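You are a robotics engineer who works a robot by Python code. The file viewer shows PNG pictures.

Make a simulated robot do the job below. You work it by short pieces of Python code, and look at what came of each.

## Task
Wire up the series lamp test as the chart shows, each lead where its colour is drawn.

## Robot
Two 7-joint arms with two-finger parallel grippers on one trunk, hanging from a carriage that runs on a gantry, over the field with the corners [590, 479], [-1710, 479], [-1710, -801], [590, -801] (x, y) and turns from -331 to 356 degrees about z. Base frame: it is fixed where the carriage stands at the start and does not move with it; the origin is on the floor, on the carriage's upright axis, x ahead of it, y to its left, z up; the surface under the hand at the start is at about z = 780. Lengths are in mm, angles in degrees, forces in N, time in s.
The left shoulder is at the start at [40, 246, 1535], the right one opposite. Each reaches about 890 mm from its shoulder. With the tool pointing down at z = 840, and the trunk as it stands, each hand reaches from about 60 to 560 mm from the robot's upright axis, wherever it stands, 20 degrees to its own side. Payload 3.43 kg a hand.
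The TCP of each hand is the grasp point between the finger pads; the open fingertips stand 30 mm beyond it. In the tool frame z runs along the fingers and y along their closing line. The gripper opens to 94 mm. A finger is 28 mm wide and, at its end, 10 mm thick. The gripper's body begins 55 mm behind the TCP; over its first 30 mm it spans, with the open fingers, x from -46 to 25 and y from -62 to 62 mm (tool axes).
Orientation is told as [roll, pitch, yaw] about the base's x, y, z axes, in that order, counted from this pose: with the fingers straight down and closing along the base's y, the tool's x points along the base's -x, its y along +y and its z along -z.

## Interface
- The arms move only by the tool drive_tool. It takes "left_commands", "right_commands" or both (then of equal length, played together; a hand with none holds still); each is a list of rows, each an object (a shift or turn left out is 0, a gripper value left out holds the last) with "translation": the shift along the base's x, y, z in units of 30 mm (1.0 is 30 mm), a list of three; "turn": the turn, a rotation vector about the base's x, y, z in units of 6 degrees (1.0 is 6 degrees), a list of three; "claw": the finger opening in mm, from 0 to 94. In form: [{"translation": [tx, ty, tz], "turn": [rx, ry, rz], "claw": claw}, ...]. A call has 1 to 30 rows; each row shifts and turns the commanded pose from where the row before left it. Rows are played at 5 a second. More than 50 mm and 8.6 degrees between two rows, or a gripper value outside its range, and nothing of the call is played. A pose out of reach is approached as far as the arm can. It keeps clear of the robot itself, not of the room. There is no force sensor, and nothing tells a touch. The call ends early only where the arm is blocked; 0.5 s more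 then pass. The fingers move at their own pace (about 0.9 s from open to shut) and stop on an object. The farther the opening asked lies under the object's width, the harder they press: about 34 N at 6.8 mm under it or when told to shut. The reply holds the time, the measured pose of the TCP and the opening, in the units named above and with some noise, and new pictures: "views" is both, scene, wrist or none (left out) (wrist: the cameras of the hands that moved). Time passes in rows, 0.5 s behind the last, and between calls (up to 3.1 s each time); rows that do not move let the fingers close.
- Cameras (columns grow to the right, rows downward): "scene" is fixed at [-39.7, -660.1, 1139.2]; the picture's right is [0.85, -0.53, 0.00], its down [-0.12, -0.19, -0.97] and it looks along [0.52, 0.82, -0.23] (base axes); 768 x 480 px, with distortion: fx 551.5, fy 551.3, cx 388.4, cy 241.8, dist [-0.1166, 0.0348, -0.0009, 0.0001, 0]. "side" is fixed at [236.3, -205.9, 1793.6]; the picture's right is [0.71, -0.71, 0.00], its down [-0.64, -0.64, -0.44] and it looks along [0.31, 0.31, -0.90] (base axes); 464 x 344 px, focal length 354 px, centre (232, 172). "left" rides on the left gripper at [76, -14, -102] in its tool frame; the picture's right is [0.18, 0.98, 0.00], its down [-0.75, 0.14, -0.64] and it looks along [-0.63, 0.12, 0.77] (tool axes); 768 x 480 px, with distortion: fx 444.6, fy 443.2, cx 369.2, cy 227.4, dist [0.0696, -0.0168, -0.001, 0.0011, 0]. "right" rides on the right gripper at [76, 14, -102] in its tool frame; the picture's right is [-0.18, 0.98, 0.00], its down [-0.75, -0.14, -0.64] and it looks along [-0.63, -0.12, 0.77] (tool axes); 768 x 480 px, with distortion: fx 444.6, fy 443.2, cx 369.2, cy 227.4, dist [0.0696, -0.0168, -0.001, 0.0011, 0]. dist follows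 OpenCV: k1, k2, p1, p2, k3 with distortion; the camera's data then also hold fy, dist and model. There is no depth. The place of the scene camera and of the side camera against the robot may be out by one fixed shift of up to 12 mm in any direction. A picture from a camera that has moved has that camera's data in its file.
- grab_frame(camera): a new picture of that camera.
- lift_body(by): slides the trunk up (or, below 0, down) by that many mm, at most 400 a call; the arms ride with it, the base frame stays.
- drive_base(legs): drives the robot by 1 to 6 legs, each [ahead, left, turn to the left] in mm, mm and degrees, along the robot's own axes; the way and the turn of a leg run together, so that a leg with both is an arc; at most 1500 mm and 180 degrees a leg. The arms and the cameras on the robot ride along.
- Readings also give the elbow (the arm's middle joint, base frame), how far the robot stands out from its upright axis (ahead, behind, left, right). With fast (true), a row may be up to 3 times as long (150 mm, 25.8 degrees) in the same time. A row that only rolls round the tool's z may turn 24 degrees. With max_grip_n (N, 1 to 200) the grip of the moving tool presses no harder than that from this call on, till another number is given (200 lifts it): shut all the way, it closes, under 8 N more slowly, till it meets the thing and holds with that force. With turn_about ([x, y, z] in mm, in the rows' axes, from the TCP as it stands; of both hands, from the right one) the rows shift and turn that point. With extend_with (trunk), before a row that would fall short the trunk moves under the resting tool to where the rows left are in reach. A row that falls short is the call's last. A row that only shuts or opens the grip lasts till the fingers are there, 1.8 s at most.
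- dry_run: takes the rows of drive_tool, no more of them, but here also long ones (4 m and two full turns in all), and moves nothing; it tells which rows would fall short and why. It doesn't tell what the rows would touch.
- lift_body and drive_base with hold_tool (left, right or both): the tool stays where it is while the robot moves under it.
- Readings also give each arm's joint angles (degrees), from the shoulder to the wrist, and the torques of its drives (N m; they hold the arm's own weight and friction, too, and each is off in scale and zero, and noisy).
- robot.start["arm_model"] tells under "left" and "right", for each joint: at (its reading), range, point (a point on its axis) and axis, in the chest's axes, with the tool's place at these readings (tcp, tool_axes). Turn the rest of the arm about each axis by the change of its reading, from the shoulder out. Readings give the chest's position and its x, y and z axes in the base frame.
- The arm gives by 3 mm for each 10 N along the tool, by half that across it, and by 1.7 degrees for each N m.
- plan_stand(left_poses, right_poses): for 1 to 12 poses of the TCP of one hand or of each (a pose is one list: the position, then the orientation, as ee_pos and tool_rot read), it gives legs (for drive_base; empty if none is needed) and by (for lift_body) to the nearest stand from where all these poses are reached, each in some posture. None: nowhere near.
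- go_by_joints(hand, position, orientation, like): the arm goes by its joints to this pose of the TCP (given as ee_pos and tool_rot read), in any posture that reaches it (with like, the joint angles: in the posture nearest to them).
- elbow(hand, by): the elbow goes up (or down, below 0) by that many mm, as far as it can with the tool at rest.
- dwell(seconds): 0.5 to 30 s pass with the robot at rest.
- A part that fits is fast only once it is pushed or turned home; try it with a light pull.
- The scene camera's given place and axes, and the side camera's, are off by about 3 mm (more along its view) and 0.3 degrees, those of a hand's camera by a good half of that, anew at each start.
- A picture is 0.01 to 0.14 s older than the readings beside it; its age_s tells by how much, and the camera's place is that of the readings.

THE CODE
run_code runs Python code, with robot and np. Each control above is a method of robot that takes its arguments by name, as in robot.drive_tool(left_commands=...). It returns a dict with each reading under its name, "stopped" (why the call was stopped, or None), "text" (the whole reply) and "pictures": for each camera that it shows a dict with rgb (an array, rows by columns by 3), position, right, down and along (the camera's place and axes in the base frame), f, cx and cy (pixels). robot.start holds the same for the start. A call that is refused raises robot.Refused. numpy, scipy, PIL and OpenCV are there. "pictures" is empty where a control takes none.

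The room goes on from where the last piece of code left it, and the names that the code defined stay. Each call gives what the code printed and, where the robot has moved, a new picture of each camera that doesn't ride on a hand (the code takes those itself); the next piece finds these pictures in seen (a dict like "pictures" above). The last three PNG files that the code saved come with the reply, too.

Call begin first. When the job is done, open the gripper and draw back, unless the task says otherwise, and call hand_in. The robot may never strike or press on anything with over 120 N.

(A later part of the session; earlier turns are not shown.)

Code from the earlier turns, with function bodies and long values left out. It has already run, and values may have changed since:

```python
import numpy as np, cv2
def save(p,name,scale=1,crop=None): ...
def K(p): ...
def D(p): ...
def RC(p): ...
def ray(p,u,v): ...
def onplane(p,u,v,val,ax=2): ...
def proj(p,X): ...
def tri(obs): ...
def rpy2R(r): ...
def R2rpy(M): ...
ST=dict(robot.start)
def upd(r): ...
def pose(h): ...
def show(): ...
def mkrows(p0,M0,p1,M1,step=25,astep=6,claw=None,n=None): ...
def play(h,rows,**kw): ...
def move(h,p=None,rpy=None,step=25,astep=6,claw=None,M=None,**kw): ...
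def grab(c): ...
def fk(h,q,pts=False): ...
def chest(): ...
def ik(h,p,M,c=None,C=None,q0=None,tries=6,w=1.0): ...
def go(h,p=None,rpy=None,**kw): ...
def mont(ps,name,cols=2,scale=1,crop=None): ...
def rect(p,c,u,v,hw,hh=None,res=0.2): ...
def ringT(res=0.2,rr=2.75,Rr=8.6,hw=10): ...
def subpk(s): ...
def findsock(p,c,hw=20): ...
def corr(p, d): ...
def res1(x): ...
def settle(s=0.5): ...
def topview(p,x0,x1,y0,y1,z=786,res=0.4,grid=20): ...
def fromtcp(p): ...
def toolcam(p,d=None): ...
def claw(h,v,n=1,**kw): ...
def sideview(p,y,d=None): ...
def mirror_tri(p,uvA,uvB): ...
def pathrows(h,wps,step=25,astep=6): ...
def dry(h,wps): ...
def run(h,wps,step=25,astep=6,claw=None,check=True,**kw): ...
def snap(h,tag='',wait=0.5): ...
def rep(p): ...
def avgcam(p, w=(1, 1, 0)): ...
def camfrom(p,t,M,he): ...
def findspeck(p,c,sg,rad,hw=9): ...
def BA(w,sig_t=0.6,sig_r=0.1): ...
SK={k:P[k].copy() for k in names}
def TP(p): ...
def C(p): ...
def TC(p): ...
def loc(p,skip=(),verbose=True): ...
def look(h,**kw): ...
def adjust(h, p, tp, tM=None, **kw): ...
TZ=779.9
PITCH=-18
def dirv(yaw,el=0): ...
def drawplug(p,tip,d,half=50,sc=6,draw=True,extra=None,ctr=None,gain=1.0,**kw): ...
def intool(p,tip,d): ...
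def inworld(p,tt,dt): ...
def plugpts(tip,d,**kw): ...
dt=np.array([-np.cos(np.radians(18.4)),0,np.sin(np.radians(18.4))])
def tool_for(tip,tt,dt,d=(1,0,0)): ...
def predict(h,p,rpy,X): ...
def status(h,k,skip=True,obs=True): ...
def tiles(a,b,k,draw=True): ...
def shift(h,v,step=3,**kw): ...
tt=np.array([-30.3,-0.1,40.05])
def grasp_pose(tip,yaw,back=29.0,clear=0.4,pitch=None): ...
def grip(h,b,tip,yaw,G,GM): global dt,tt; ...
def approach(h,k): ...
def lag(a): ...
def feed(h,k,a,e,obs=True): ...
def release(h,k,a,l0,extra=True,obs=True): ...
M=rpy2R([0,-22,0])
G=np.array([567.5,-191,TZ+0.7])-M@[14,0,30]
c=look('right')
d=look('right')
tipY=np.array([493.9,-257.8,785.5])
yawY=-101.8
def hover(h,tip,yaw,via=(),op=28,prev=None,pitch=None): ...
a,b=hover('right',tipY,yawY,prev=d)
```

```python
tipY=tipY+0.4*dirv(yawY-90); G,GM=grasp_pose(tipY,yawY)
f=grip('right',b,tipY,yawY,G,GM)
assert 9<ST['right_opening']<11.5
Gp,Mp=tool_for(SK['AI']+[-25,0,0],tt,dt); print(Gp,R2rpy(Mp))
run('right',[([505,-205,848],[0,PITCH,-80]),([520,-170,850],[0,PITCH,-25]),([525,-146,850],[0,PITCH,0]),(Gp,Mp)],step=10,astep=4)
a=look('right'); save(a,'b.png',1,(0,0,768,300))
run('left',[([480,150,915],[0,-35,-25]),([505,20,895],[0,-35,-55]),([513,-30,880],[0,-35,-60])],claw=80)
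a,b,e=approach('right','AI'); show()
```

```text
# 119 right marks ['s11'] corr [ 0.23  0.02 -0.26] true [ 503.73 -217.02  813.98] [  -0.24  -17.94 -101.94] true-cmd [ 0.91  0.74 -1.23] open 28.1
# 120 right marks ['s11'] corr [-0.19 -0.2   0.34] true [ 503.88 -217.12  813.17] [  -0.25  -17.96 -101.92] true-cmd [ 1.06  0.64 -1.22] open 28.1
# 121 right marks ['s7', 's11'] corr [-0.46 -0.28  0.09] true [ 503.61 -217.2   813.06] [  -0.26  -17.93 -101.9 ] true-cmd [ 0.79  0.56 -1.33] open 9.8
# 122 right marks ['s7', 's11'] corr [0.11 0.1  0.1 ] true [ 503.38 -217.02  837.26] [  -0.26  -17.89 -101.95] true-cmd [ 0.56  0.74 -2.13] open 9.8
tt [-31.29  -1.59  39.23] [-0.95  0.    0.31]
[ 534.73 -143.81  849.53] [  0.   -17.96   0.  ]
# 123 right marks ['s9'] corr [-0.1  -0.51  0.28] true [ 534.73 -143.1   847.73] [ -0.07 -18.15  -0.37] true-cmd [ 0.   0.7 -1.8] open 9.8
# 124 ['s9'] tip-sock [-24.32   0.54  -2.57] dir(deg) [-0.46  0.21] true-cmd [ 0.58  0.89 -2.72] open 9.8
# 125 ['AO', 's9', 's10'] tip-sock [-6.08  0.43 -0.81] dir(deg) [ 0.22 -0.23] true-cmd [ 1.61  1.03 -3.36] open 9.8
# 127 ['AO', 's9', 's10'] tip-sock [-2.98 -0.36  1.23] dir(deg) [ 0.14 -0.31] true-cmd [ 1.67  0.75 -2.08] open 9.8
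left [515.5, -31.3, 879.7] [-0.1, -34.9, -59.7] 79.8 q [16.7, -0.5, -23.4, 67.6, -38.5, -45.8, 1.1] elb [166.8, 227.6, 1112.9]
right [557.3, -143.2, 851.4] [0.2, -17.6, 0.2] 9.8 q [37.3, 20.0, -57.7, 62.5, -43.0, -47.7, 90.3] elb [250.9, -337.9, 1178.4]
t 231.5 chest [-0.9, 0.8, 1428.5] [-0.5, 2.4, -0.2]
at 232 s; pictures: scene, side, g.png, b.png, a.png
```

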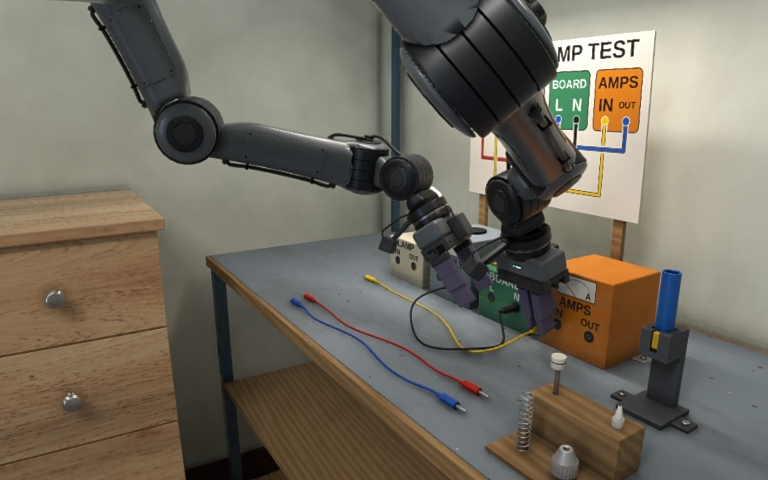

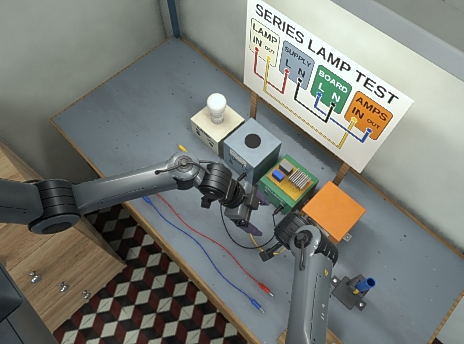

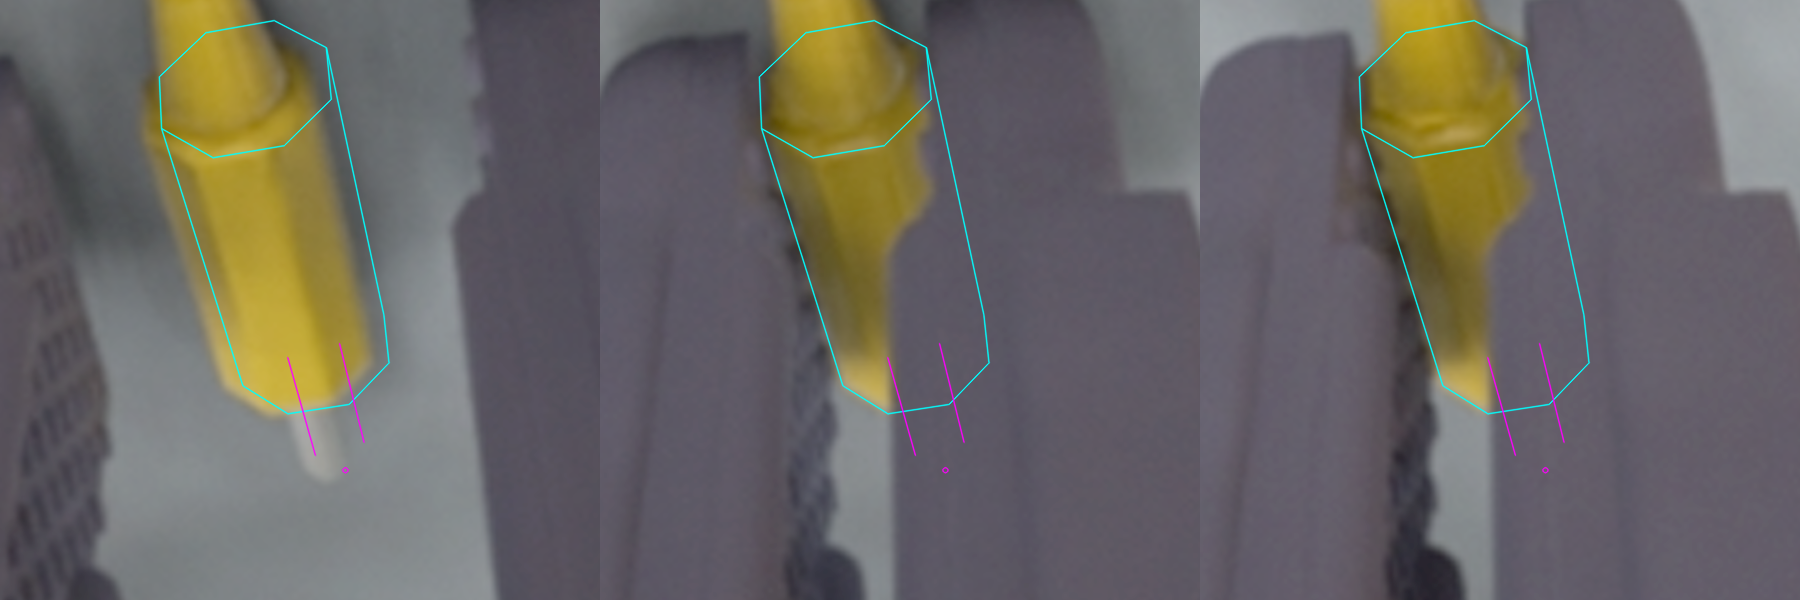

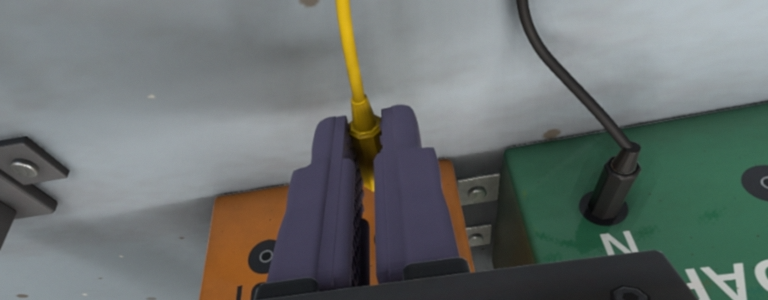

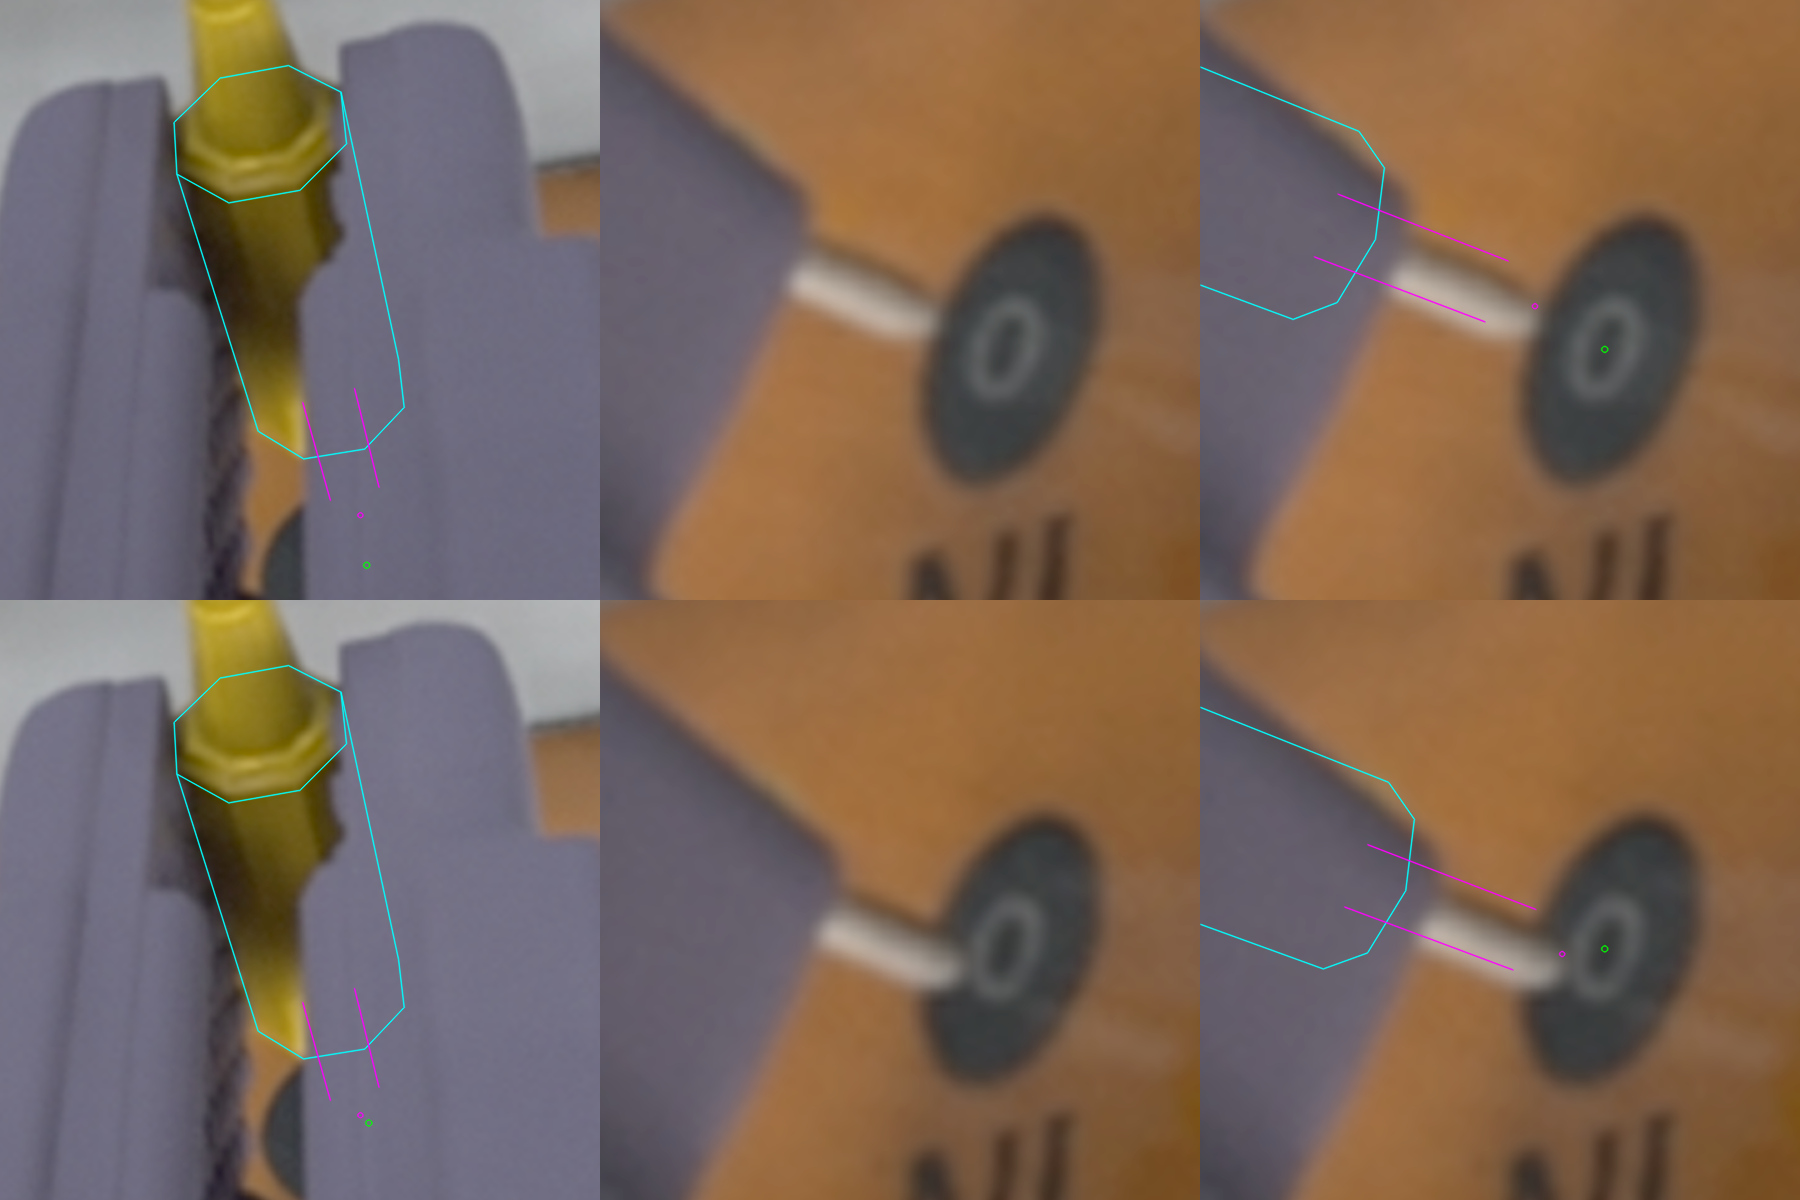

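```python
def fixtt(a,dw):
    global tt
    tt=tt+TP(a)[1].T@np.array(dw,float)
fixtt(a,[0,0,0.6]); e=inworld(a,tt,dt)[0]-SK['AI']
shift('right',np.array([-2.5,0,0])-e); a,b,e=status('right','AI'); T=tiles(a,b,'AI')
shift('right',np.array([-1.5,0,0])-e); a,b,e=status('right','AI'); T+=tiles(a,b,'AI'); print(b['marks'])
mont(T,'a.png',3)
```

```text
# 129 ['AO', 's9', 's10'] tip-sock [-2.77 -0.15 -0.6 ] dir(deg) [ 0.2  -0.27] true-cmd [ 1.38  0.53 -2.71] open 9.8
# 131 ['AO', 's9'] tip-sock [-1.41  0.3   0.46] dir(deg) [ 0.17 -0.29] true-cmd [ 1.48  0.88 -2.24] open 9.8
['BL', 's6', 's7']
at 234 s; pictures: scene, side, a.png
```

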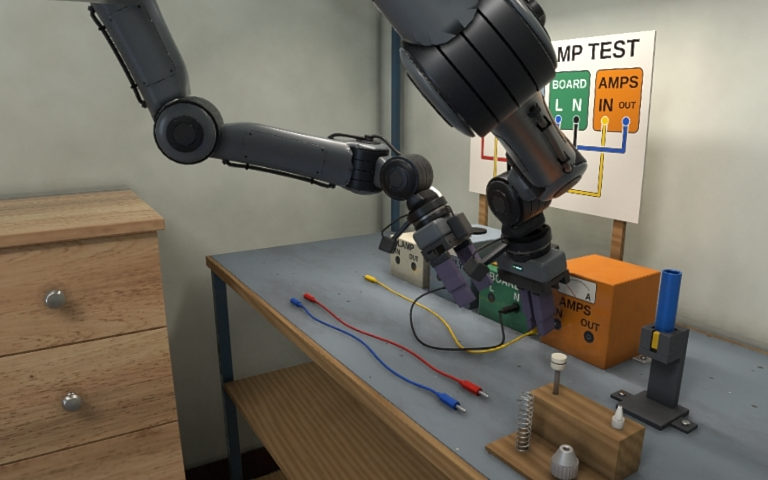

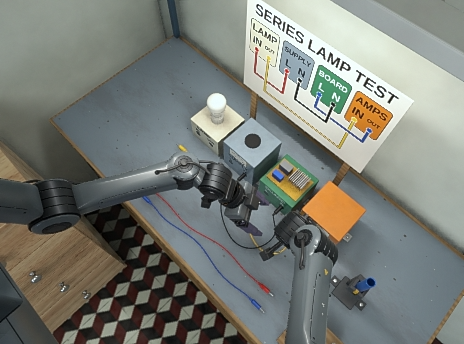

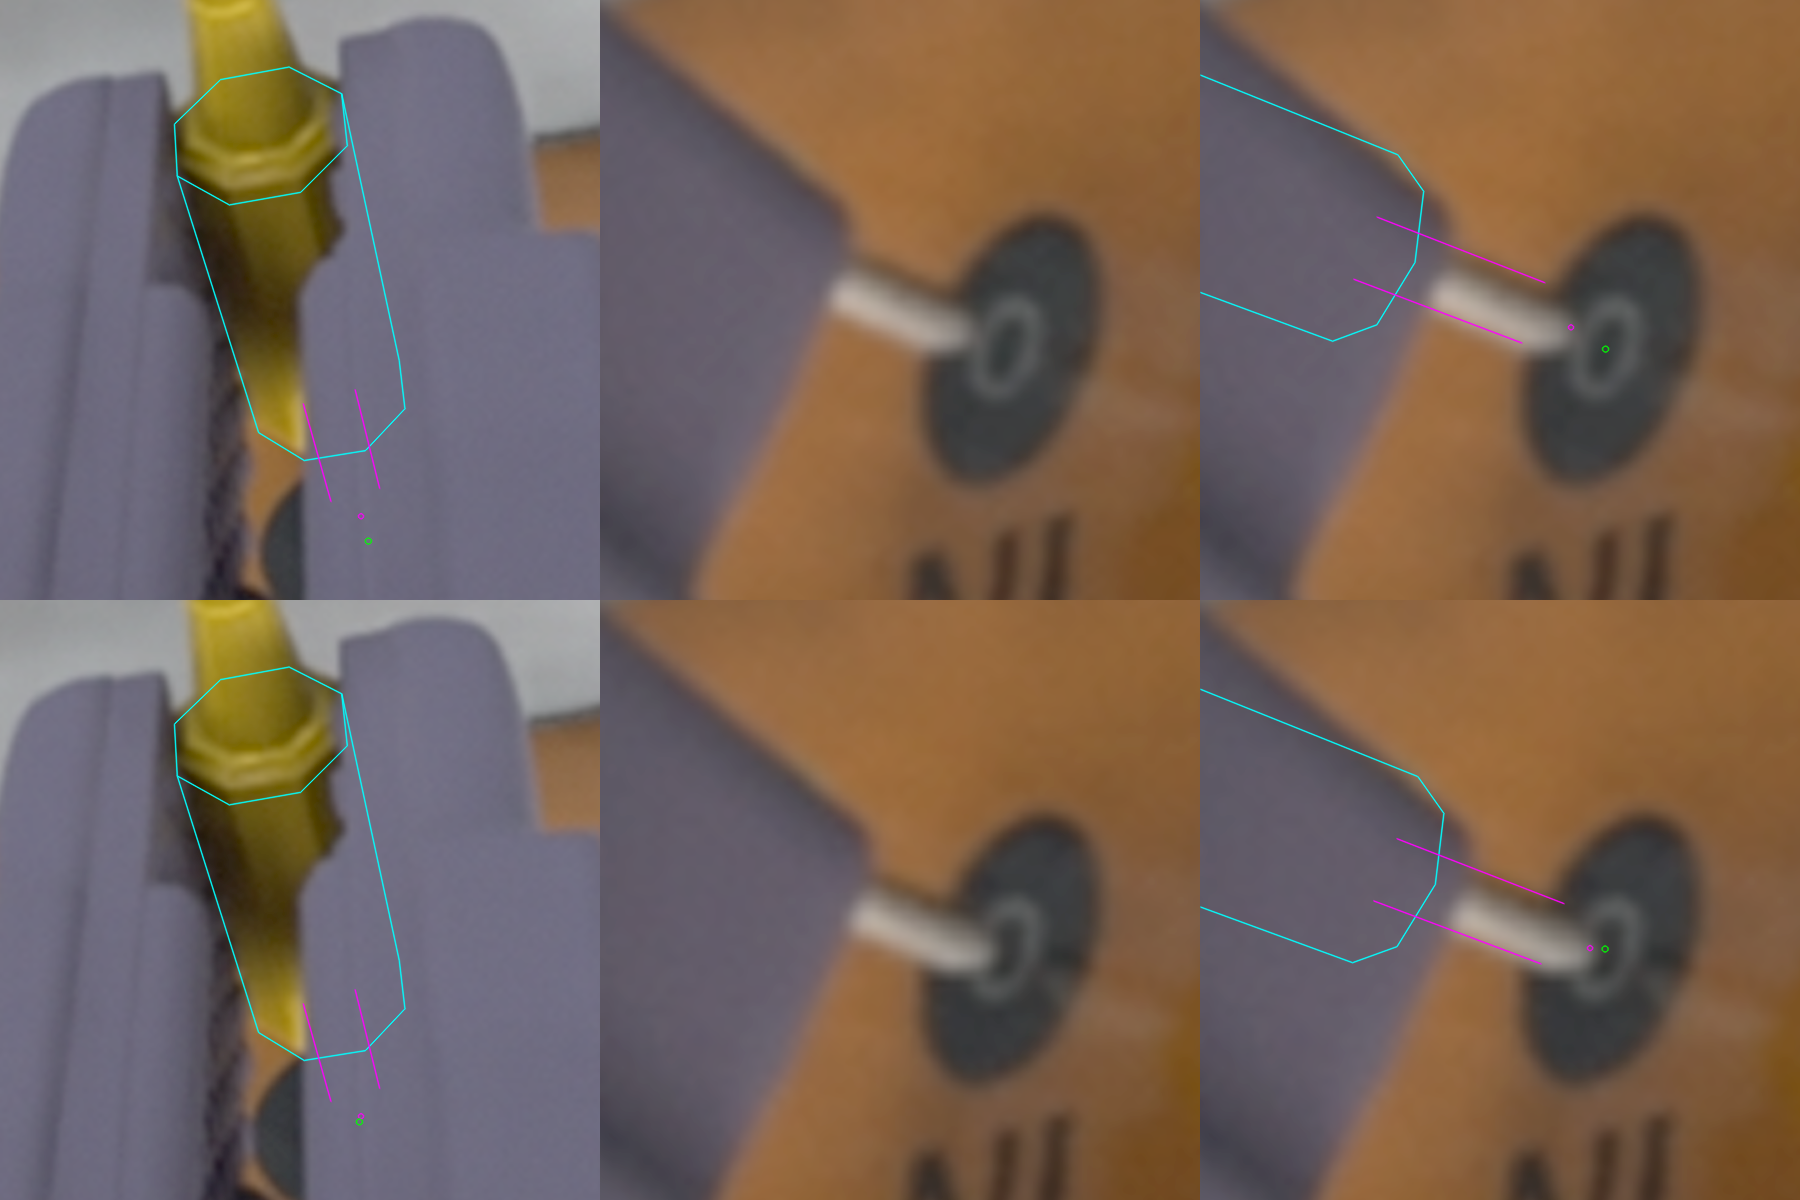

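```python
def feed(h,k,a,e,obs=True):
    T=[]
    for i in range(5):
        if np.abs(e[1:]).max()<0.35 and e[0]>-2.5: break
        shift(h,np.r_[max(-1.5-e[0],0),-0.65*e[1:]]); a,b,e=status(h,k,obs=False)
    l0=lag(a)
    shift(h,[5.5,-e[1]*.5,-e[2]*.5],step=2); a,b,e=status(h,k,obs=obs); T+=tiles(a,b,k)
    if e[0]<1.5: print('did not enter'); mont(T,'a.png',3); return a,e,l0
    shift(h,[10-e[0],-e[1]*.5,-e[2]*.5],step=2); a,b,e=status(h,k,obs=False)
    prev=e[0]
    for i in range(12):
        shift(h,[2 if e[0]<11.5 else 1.5,0,0],step=1); a,b,e=status(h,k,obs=False); print('   lag',round(l0-lag(a),1))
        if e[0]>15.3 and e[0]-prev<0.35: break
        if l0-lag(a)>8: print('lag limit'); break
        prev=e[0]
    a,b,e=status(h,k,obs=obs); T+=tiles(a,b,k); mont(T,'a.png',3); return a,e,l0
a,e,l0=feed('right','AI',a,e)
```

```text
# 133 ['AO', 's9', 's10'] tip-sock [-2.03 -0.64  0.25] dir(deg) [ 0.18 -0.27] true-cmd [ 0.85  0.14 -2.16] open 9.8
# 134 ['AO', 's9'] tip-sock [-1.42  0.32  0.25] dir(deg) [ 0.16 -0.3 ] true-cmd [ 0.94  0.7  -1.98] open 9.8
# 135 ['AO'] tip-sock [ 3.95  0.03 -0.33] dir(deg) [ 0.26 -0.36] true-cmd [ 0.84  0.47 -2.39] open 9.8
# 137 ['AO', 's9'] tip-sock [ 8.36  0.1  -0.18] dir(deg) [ 0.25 -0.37] true-cmd [-0.8   0.53 -2.4 ] open 9.8
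# 138 ['AO'] tip-sock [ 9.97  0.11 -0.08] dir(deg) [ 0.4  -0.39] true-cmd [-1.17  0.41 -2.27] open 9.8
   lag 2.1
# 139 ['AO'] tip-sock [10.67  0.15 -0.05] dir(deg) [ 0.46 -0.31] true-cmd [-2.51  0.51 -2.3 ] open 9.8
   lag 3.4
# 140 ['AO'] tip-sock [11.93 -0.06 -0.38] dir(deg) [ 0.49 -0.39] true-cmd [-3.21  0.3  -2.58] open 9.8
   lag 4.1
# 141 ['AO'] tip-sock [12.36 -0.04 -0.35] dir(deg) [ 0.44 -0.34] true-cmd [-4.31  0.38 -2.59] open 9.8
   lag 5.2
# 142 ['AO'] tip-sock [14.19  0.13 -0.08] dir(deg) [ 0.57 -0.45] true-cmd [-3.93  0.43 -2.23] open 9.8
   lag 4.9
# 143 ['AO'] tip-sock [15.64  0.28  0.09] dir(deg) [ 0.5  -0.45] true-cmd [-3.98  0.67 -2.06] open 9.8
   lag 4.9
# 144 ['AO'] tip-sock [16.76  0.06 -0.2 ] dir(deg) [ 0.48 -0.46] true-cmd [-4.35  0.49 -2.35] open 9.8
   lag 5.3
# 145 ['AO'] tip-sock [16.81  0.05 -0.25] dir(deg) [ 0.5  -0.55] true-cmd [-5.75  0.46 -2.33] open 9.8
   lag 6.7
# 146 ['AO'] tip-sock [16.82  0.05 -0.25] dir(deg) [ 0.51 -0.56] true-cmd [-5.75  0.46 -2.33] open 9.8
at 248 s; pictures: scene, side, a.png
```

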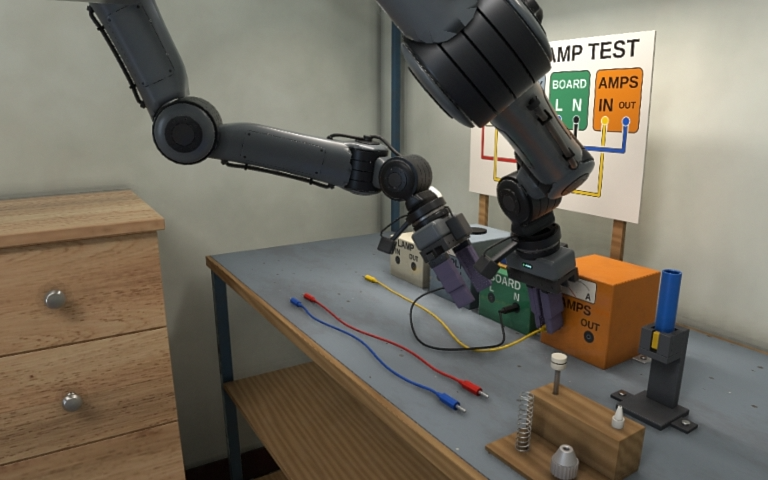

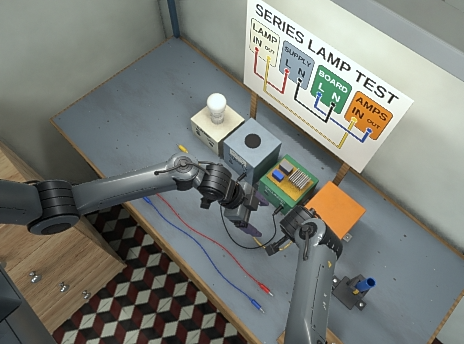

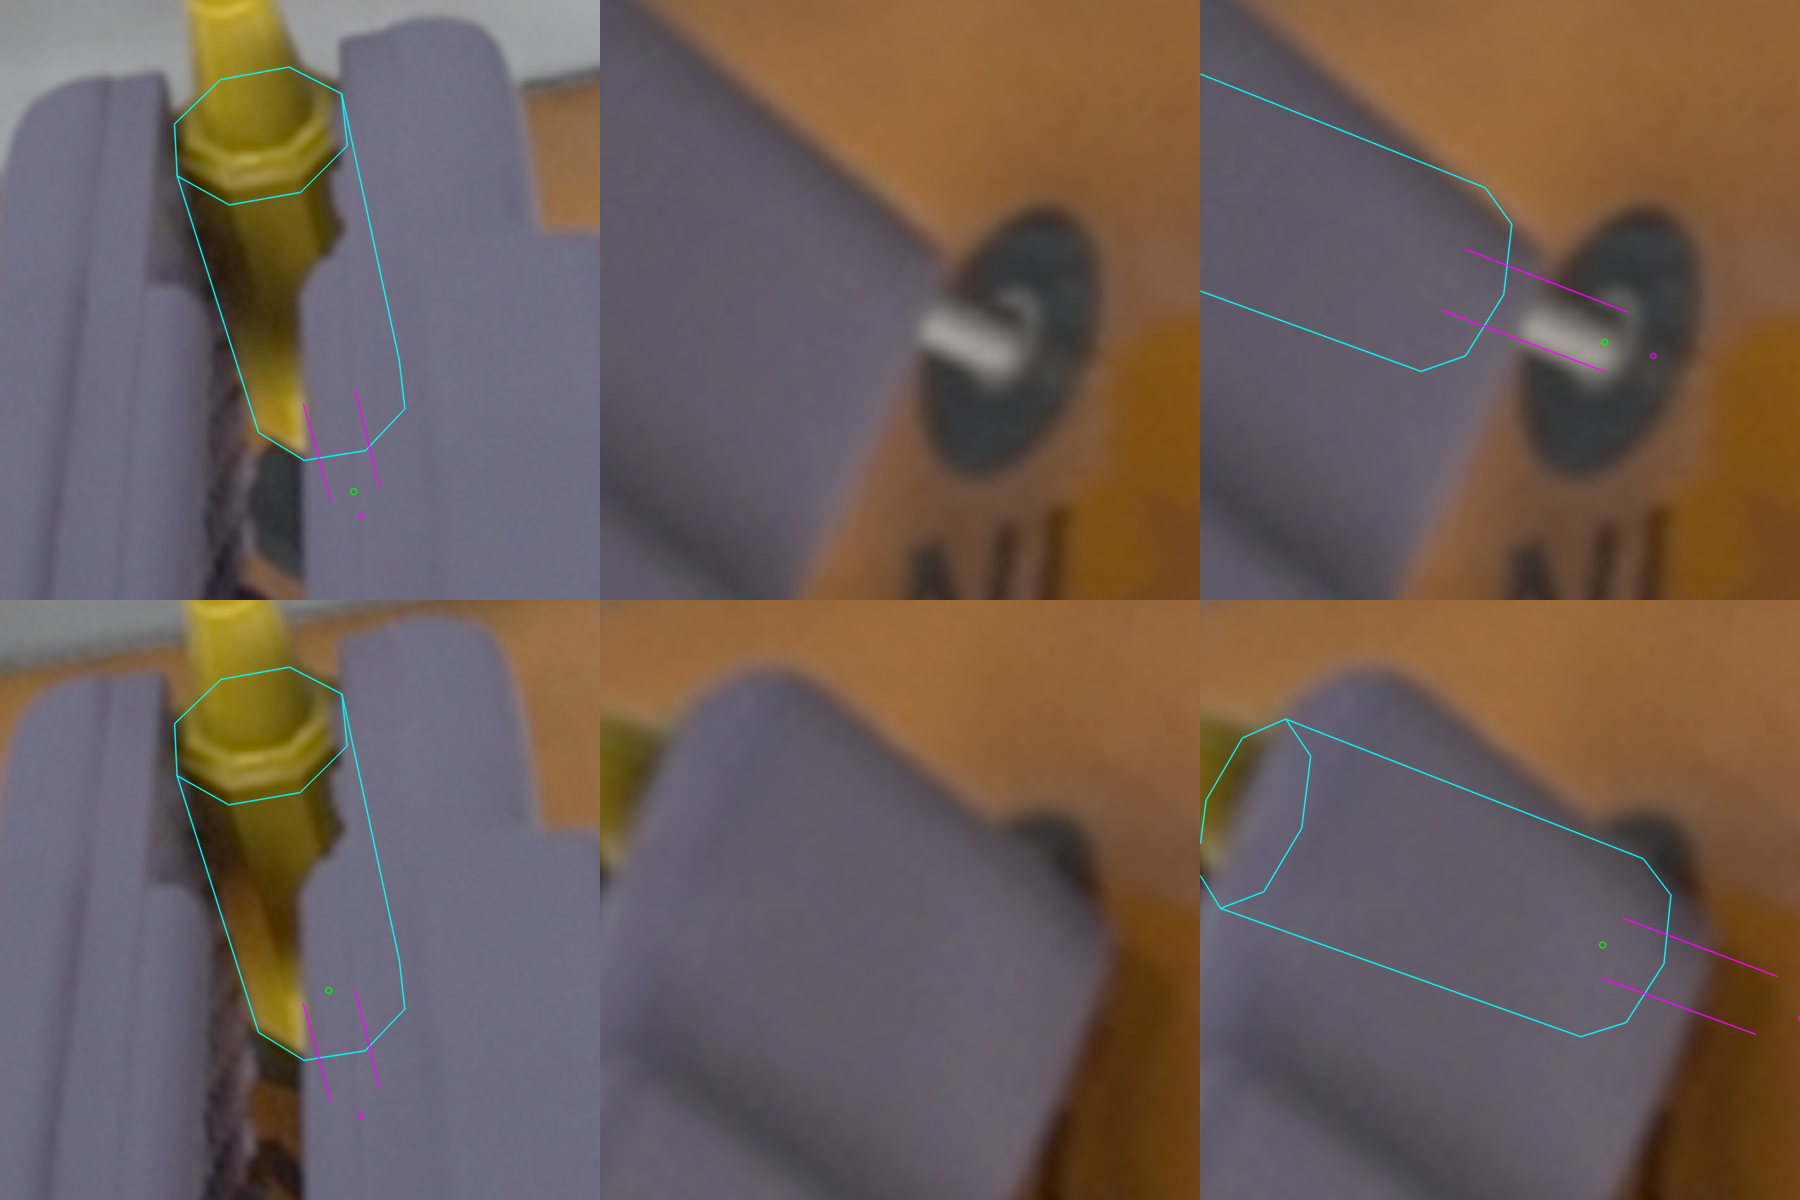

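```python
a,b=release('right','AI',a,l0-0.3,extra=False); ai=a
run('left',[([490,100,915],[0,-25,-25]),([470,240,900],[0,-15,20])]); d=look('left')
run('right',[([520,-150,915],None),([450,-180,920],[0,-20,0])],claw=80)
save(d,'b.png',1,(0,0,768,300))
save(topview(C(d),470,610,200,360,z=785.5,res=0.15,grid=10),'c.png')
```

```text
# 148 ['AO'] tip-sock [16.41  0.2   0.16] dir(deg) [0.39 0.  ] true-cmd [ 2.67  0.6  -2.33] open 9.8
moved under pull -0.40450439413916683 pull lag 2.0278040727255755
# 149 ['AO'] tip-sock [16.34  0.24  0.15] dir(deg) [ 0.4  -0.04] true-cmd [ 0.08  0.68 -2.31] open 9.8
# 150 right marks ['AO'] corr [ 0.25 -0.39  0.46] true [ 565.1  -143.69  885.9 ] [  0.09 -17.81   0.36] true-cmd [ 1.1   0.88 -1.51] open 25.7
# 151 left marks ['BL', 'AO', 's7', 's10', 's11'] corr [ 0.62 -0.15  1.11] true [515.99 -31.25 879.54] [ -0.14 -35.08 -59.82] true-cmd [ 2.99 -1.25 -0.46] open 79.8
# 152 left marks ['LI', 'LO', 'SL', 's1'] corr [ 0.66 -0.59 -0.29] true [472.32 238.6  900.08] [ -0.08 -15.13  20.18] true-cmd [ 2.32 -1.4   0.08] open 79.8
at 260 s; pictures: scene, side, a.png, b.png, c.png
```

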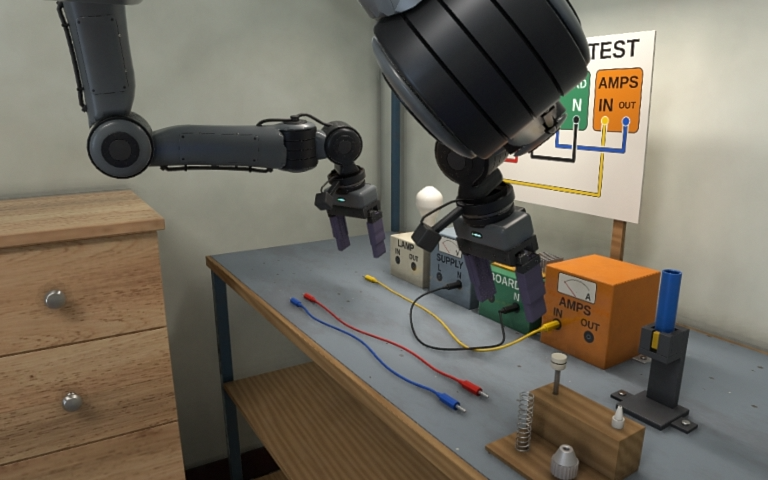

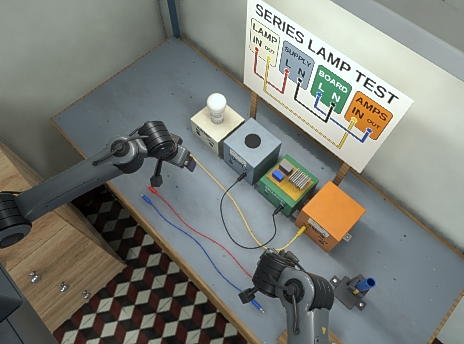

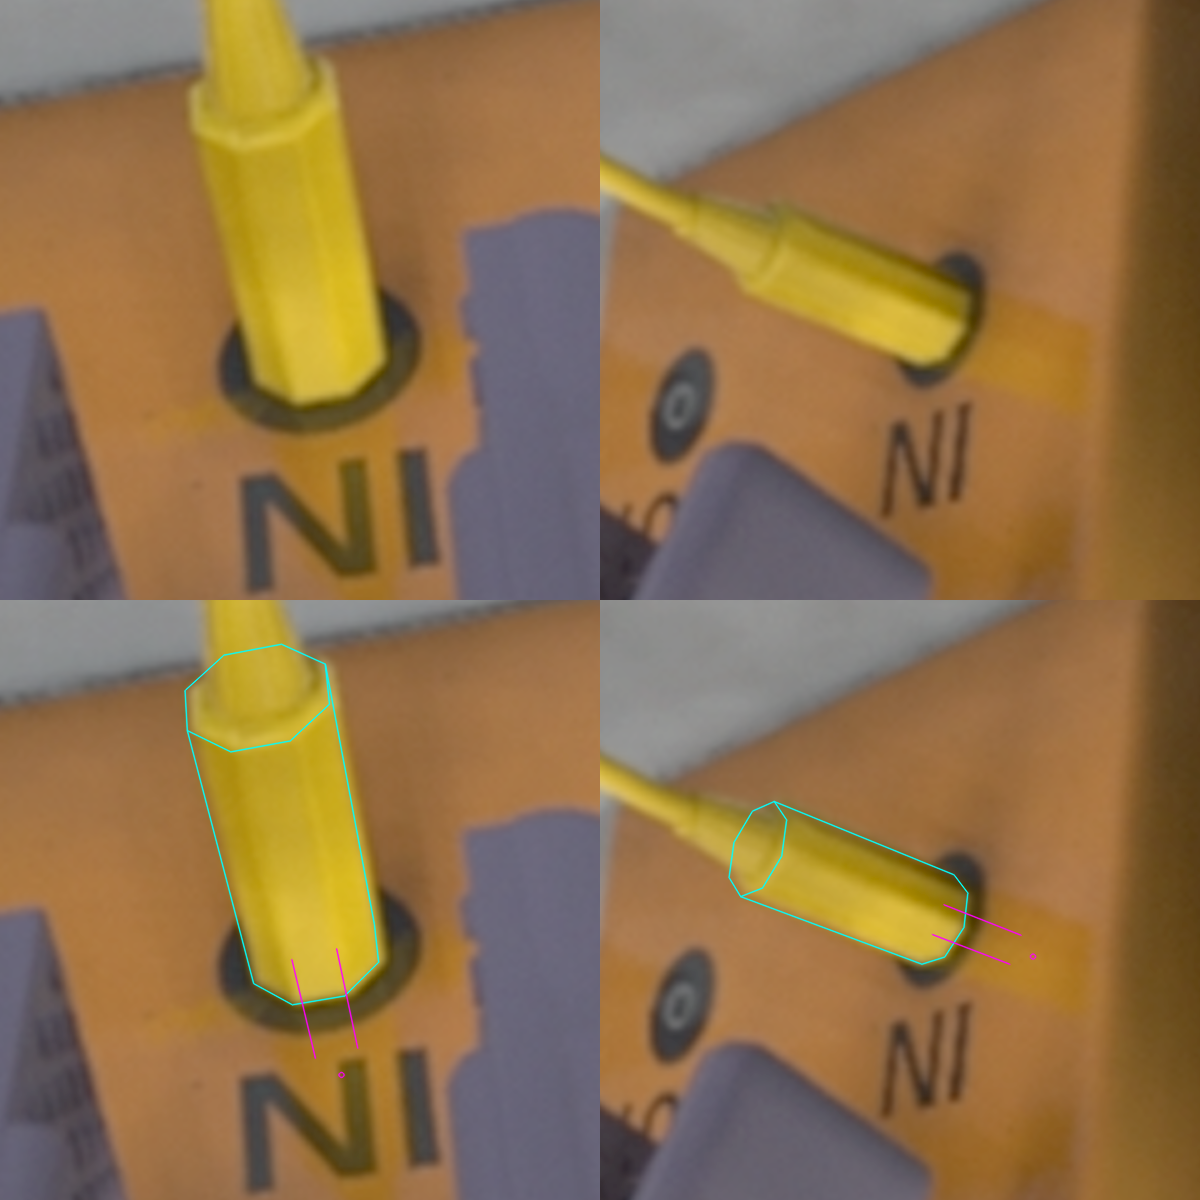

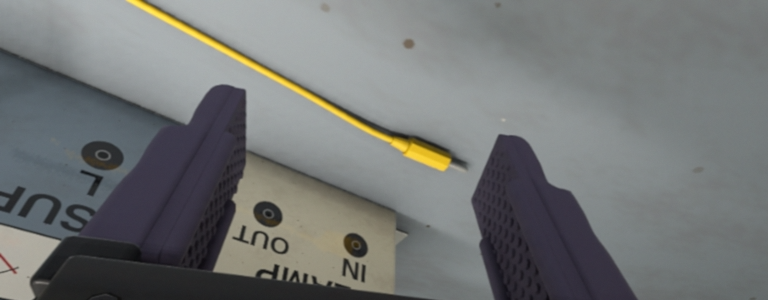

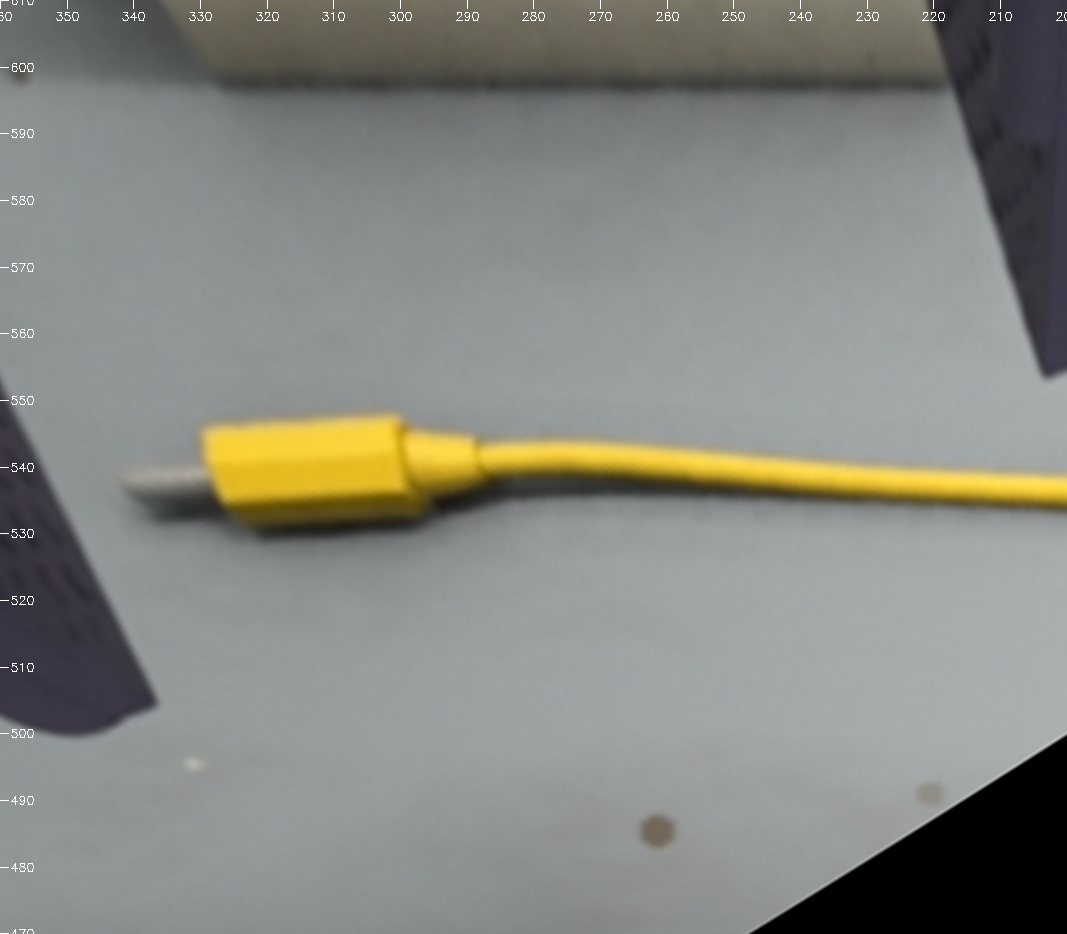

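```python
tipY=np.array([537.7,342.3,785.5]); yawY=92.8
a,b=hover('left',tipY,yawY,via=[([500,285,895],[0,PITCH,92])],prev=d,op=26); show()
```

```text
# 153 left marks ['LI', 's2'] corr [-0.13 -0.37 -0.73] true [541.63 300.37 848.8 ] [  0.22 -17.95  93.06] true-cmd [ 1.93 -1.02  0.64] open 25.8
# 154 left marks ['LI', 's1', 's2'] corr [-0.18 -0.58  0.97] true [539.71 301.32 824.73] [ -0.19 -18.05  92.79] true-cmd [ 1.94 -1.1   0.22] open 25.8
left [539.8, 302.5, 823.3] [-0.1, -18.0, 92.8] 25.8 q [24.9, 4.4, -17.1, 49.3, 26.6, -75.7, 80.6] elb [207.4, 261.6, 1132.2]
right [451.9, -179.5, 918.2] [-0.2, -19.7, 0.0] 80.5 q [23.8, 35.5, -48.9, 98.5, -58.7, -59.6, 108.3] elb [174.3, -423.2, 1171.5]
t 266.9 chest [0.1, 0.4, 1427.8] [-0.5, 2.4, -0.2]
at 267 s; pictures: scene, side, a.png, b.png
```

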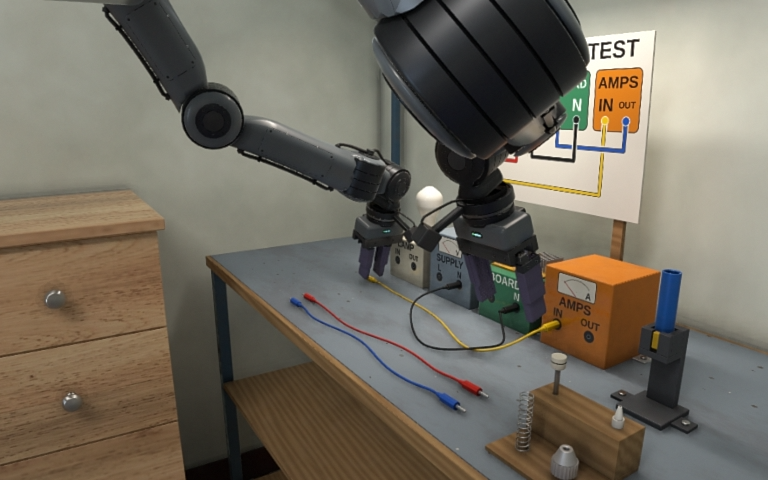

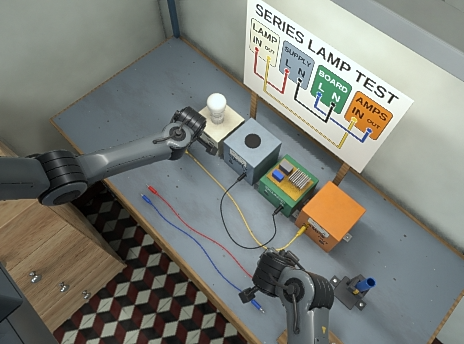

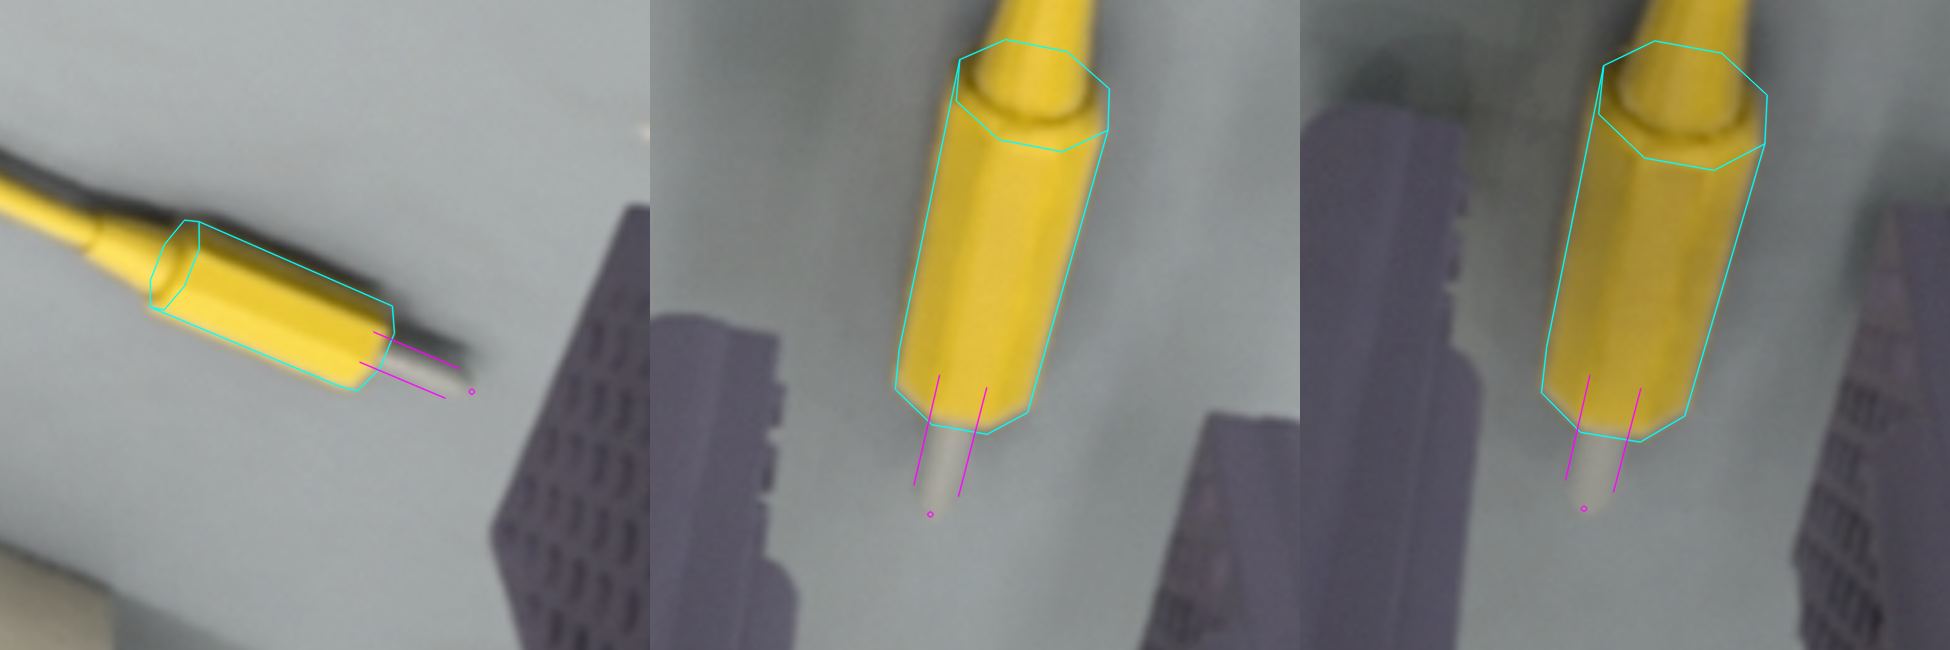

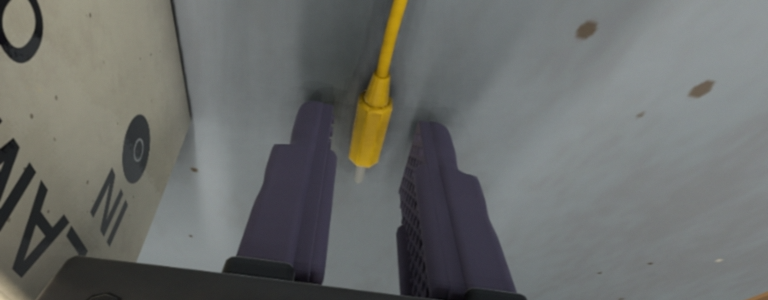

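```python
tipY=tipY+np.array([0,-0.4,0]); G,GM=grasp_pose(tipY,yawY)
f=grip('left',b,tipY,yawY,G,GM)
assert 9<ST['left_opening']<11.5
Gp,Mp=tool_for(SK['LO']+[-25,0,0],tt,dt); print(Gp,R2rpy(Mp))
run('left',[([520,285,848],[0,PITCH,85]),([515,255,850],[0,PITCH,35]),([520,241,850],[0,PITCH,0]),(Gp,Mp)],step=10,astep=4)
a=look('left'); save(a,'b.png',1,(0,0,768,300))
print(dry('right',[([470,-50,915],[0,-35,30]),([505,80,895],[0,-35,55]),([513,126,880],[0,-35,60])]))
print(dry('right',[([470,-50,915],[0,-35,30]),([495,60,895],[0,-35,55]),([500,100,880],[0,-38,60])]))
```

```text
# 155 left marks ['LI', 's1', 's2'] corr [ 0.36 -0.04  0.3 ] true [539.77 302.21 813.3 ] [ -0.17 -18.07  92.8 ] true-cmd [2.   0.12 0.36] open 25.8
# 156 left marks ['LI', 's1', 's2'] corr [ 0.36 -0.03  0.29] true [539.76 302.22 813.29] [ -0.19 -18.07  92.82] true-cmd [2.   0.13 0.35] open 10.1
# 157 left marks ['s2'] corr [ 0.16 -0.96 -0.68] true [539.6  301.91 837.69] [ -0.15 -18.07  92.81] true-cmd [ 1.84 -0.18 -0.25] open 10.1
tt [-29.16   0.24  38.76] [-0.95  0.    0.31]
[537.1  240.35 849.8 ] [  0.   -18.07   0.  ]
# 158 left marks ['SL', 's5'] corr [-0.2  -0.16 -0.53] true [538.91 240.39 850.59] [  0.19 -18.03  -0.14] true-cmd [1.81 0.05 0.79] open 10.1
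every row is in reach
every row is in reach
at 278 s; pictures: scene, side, g.png, b.png
```

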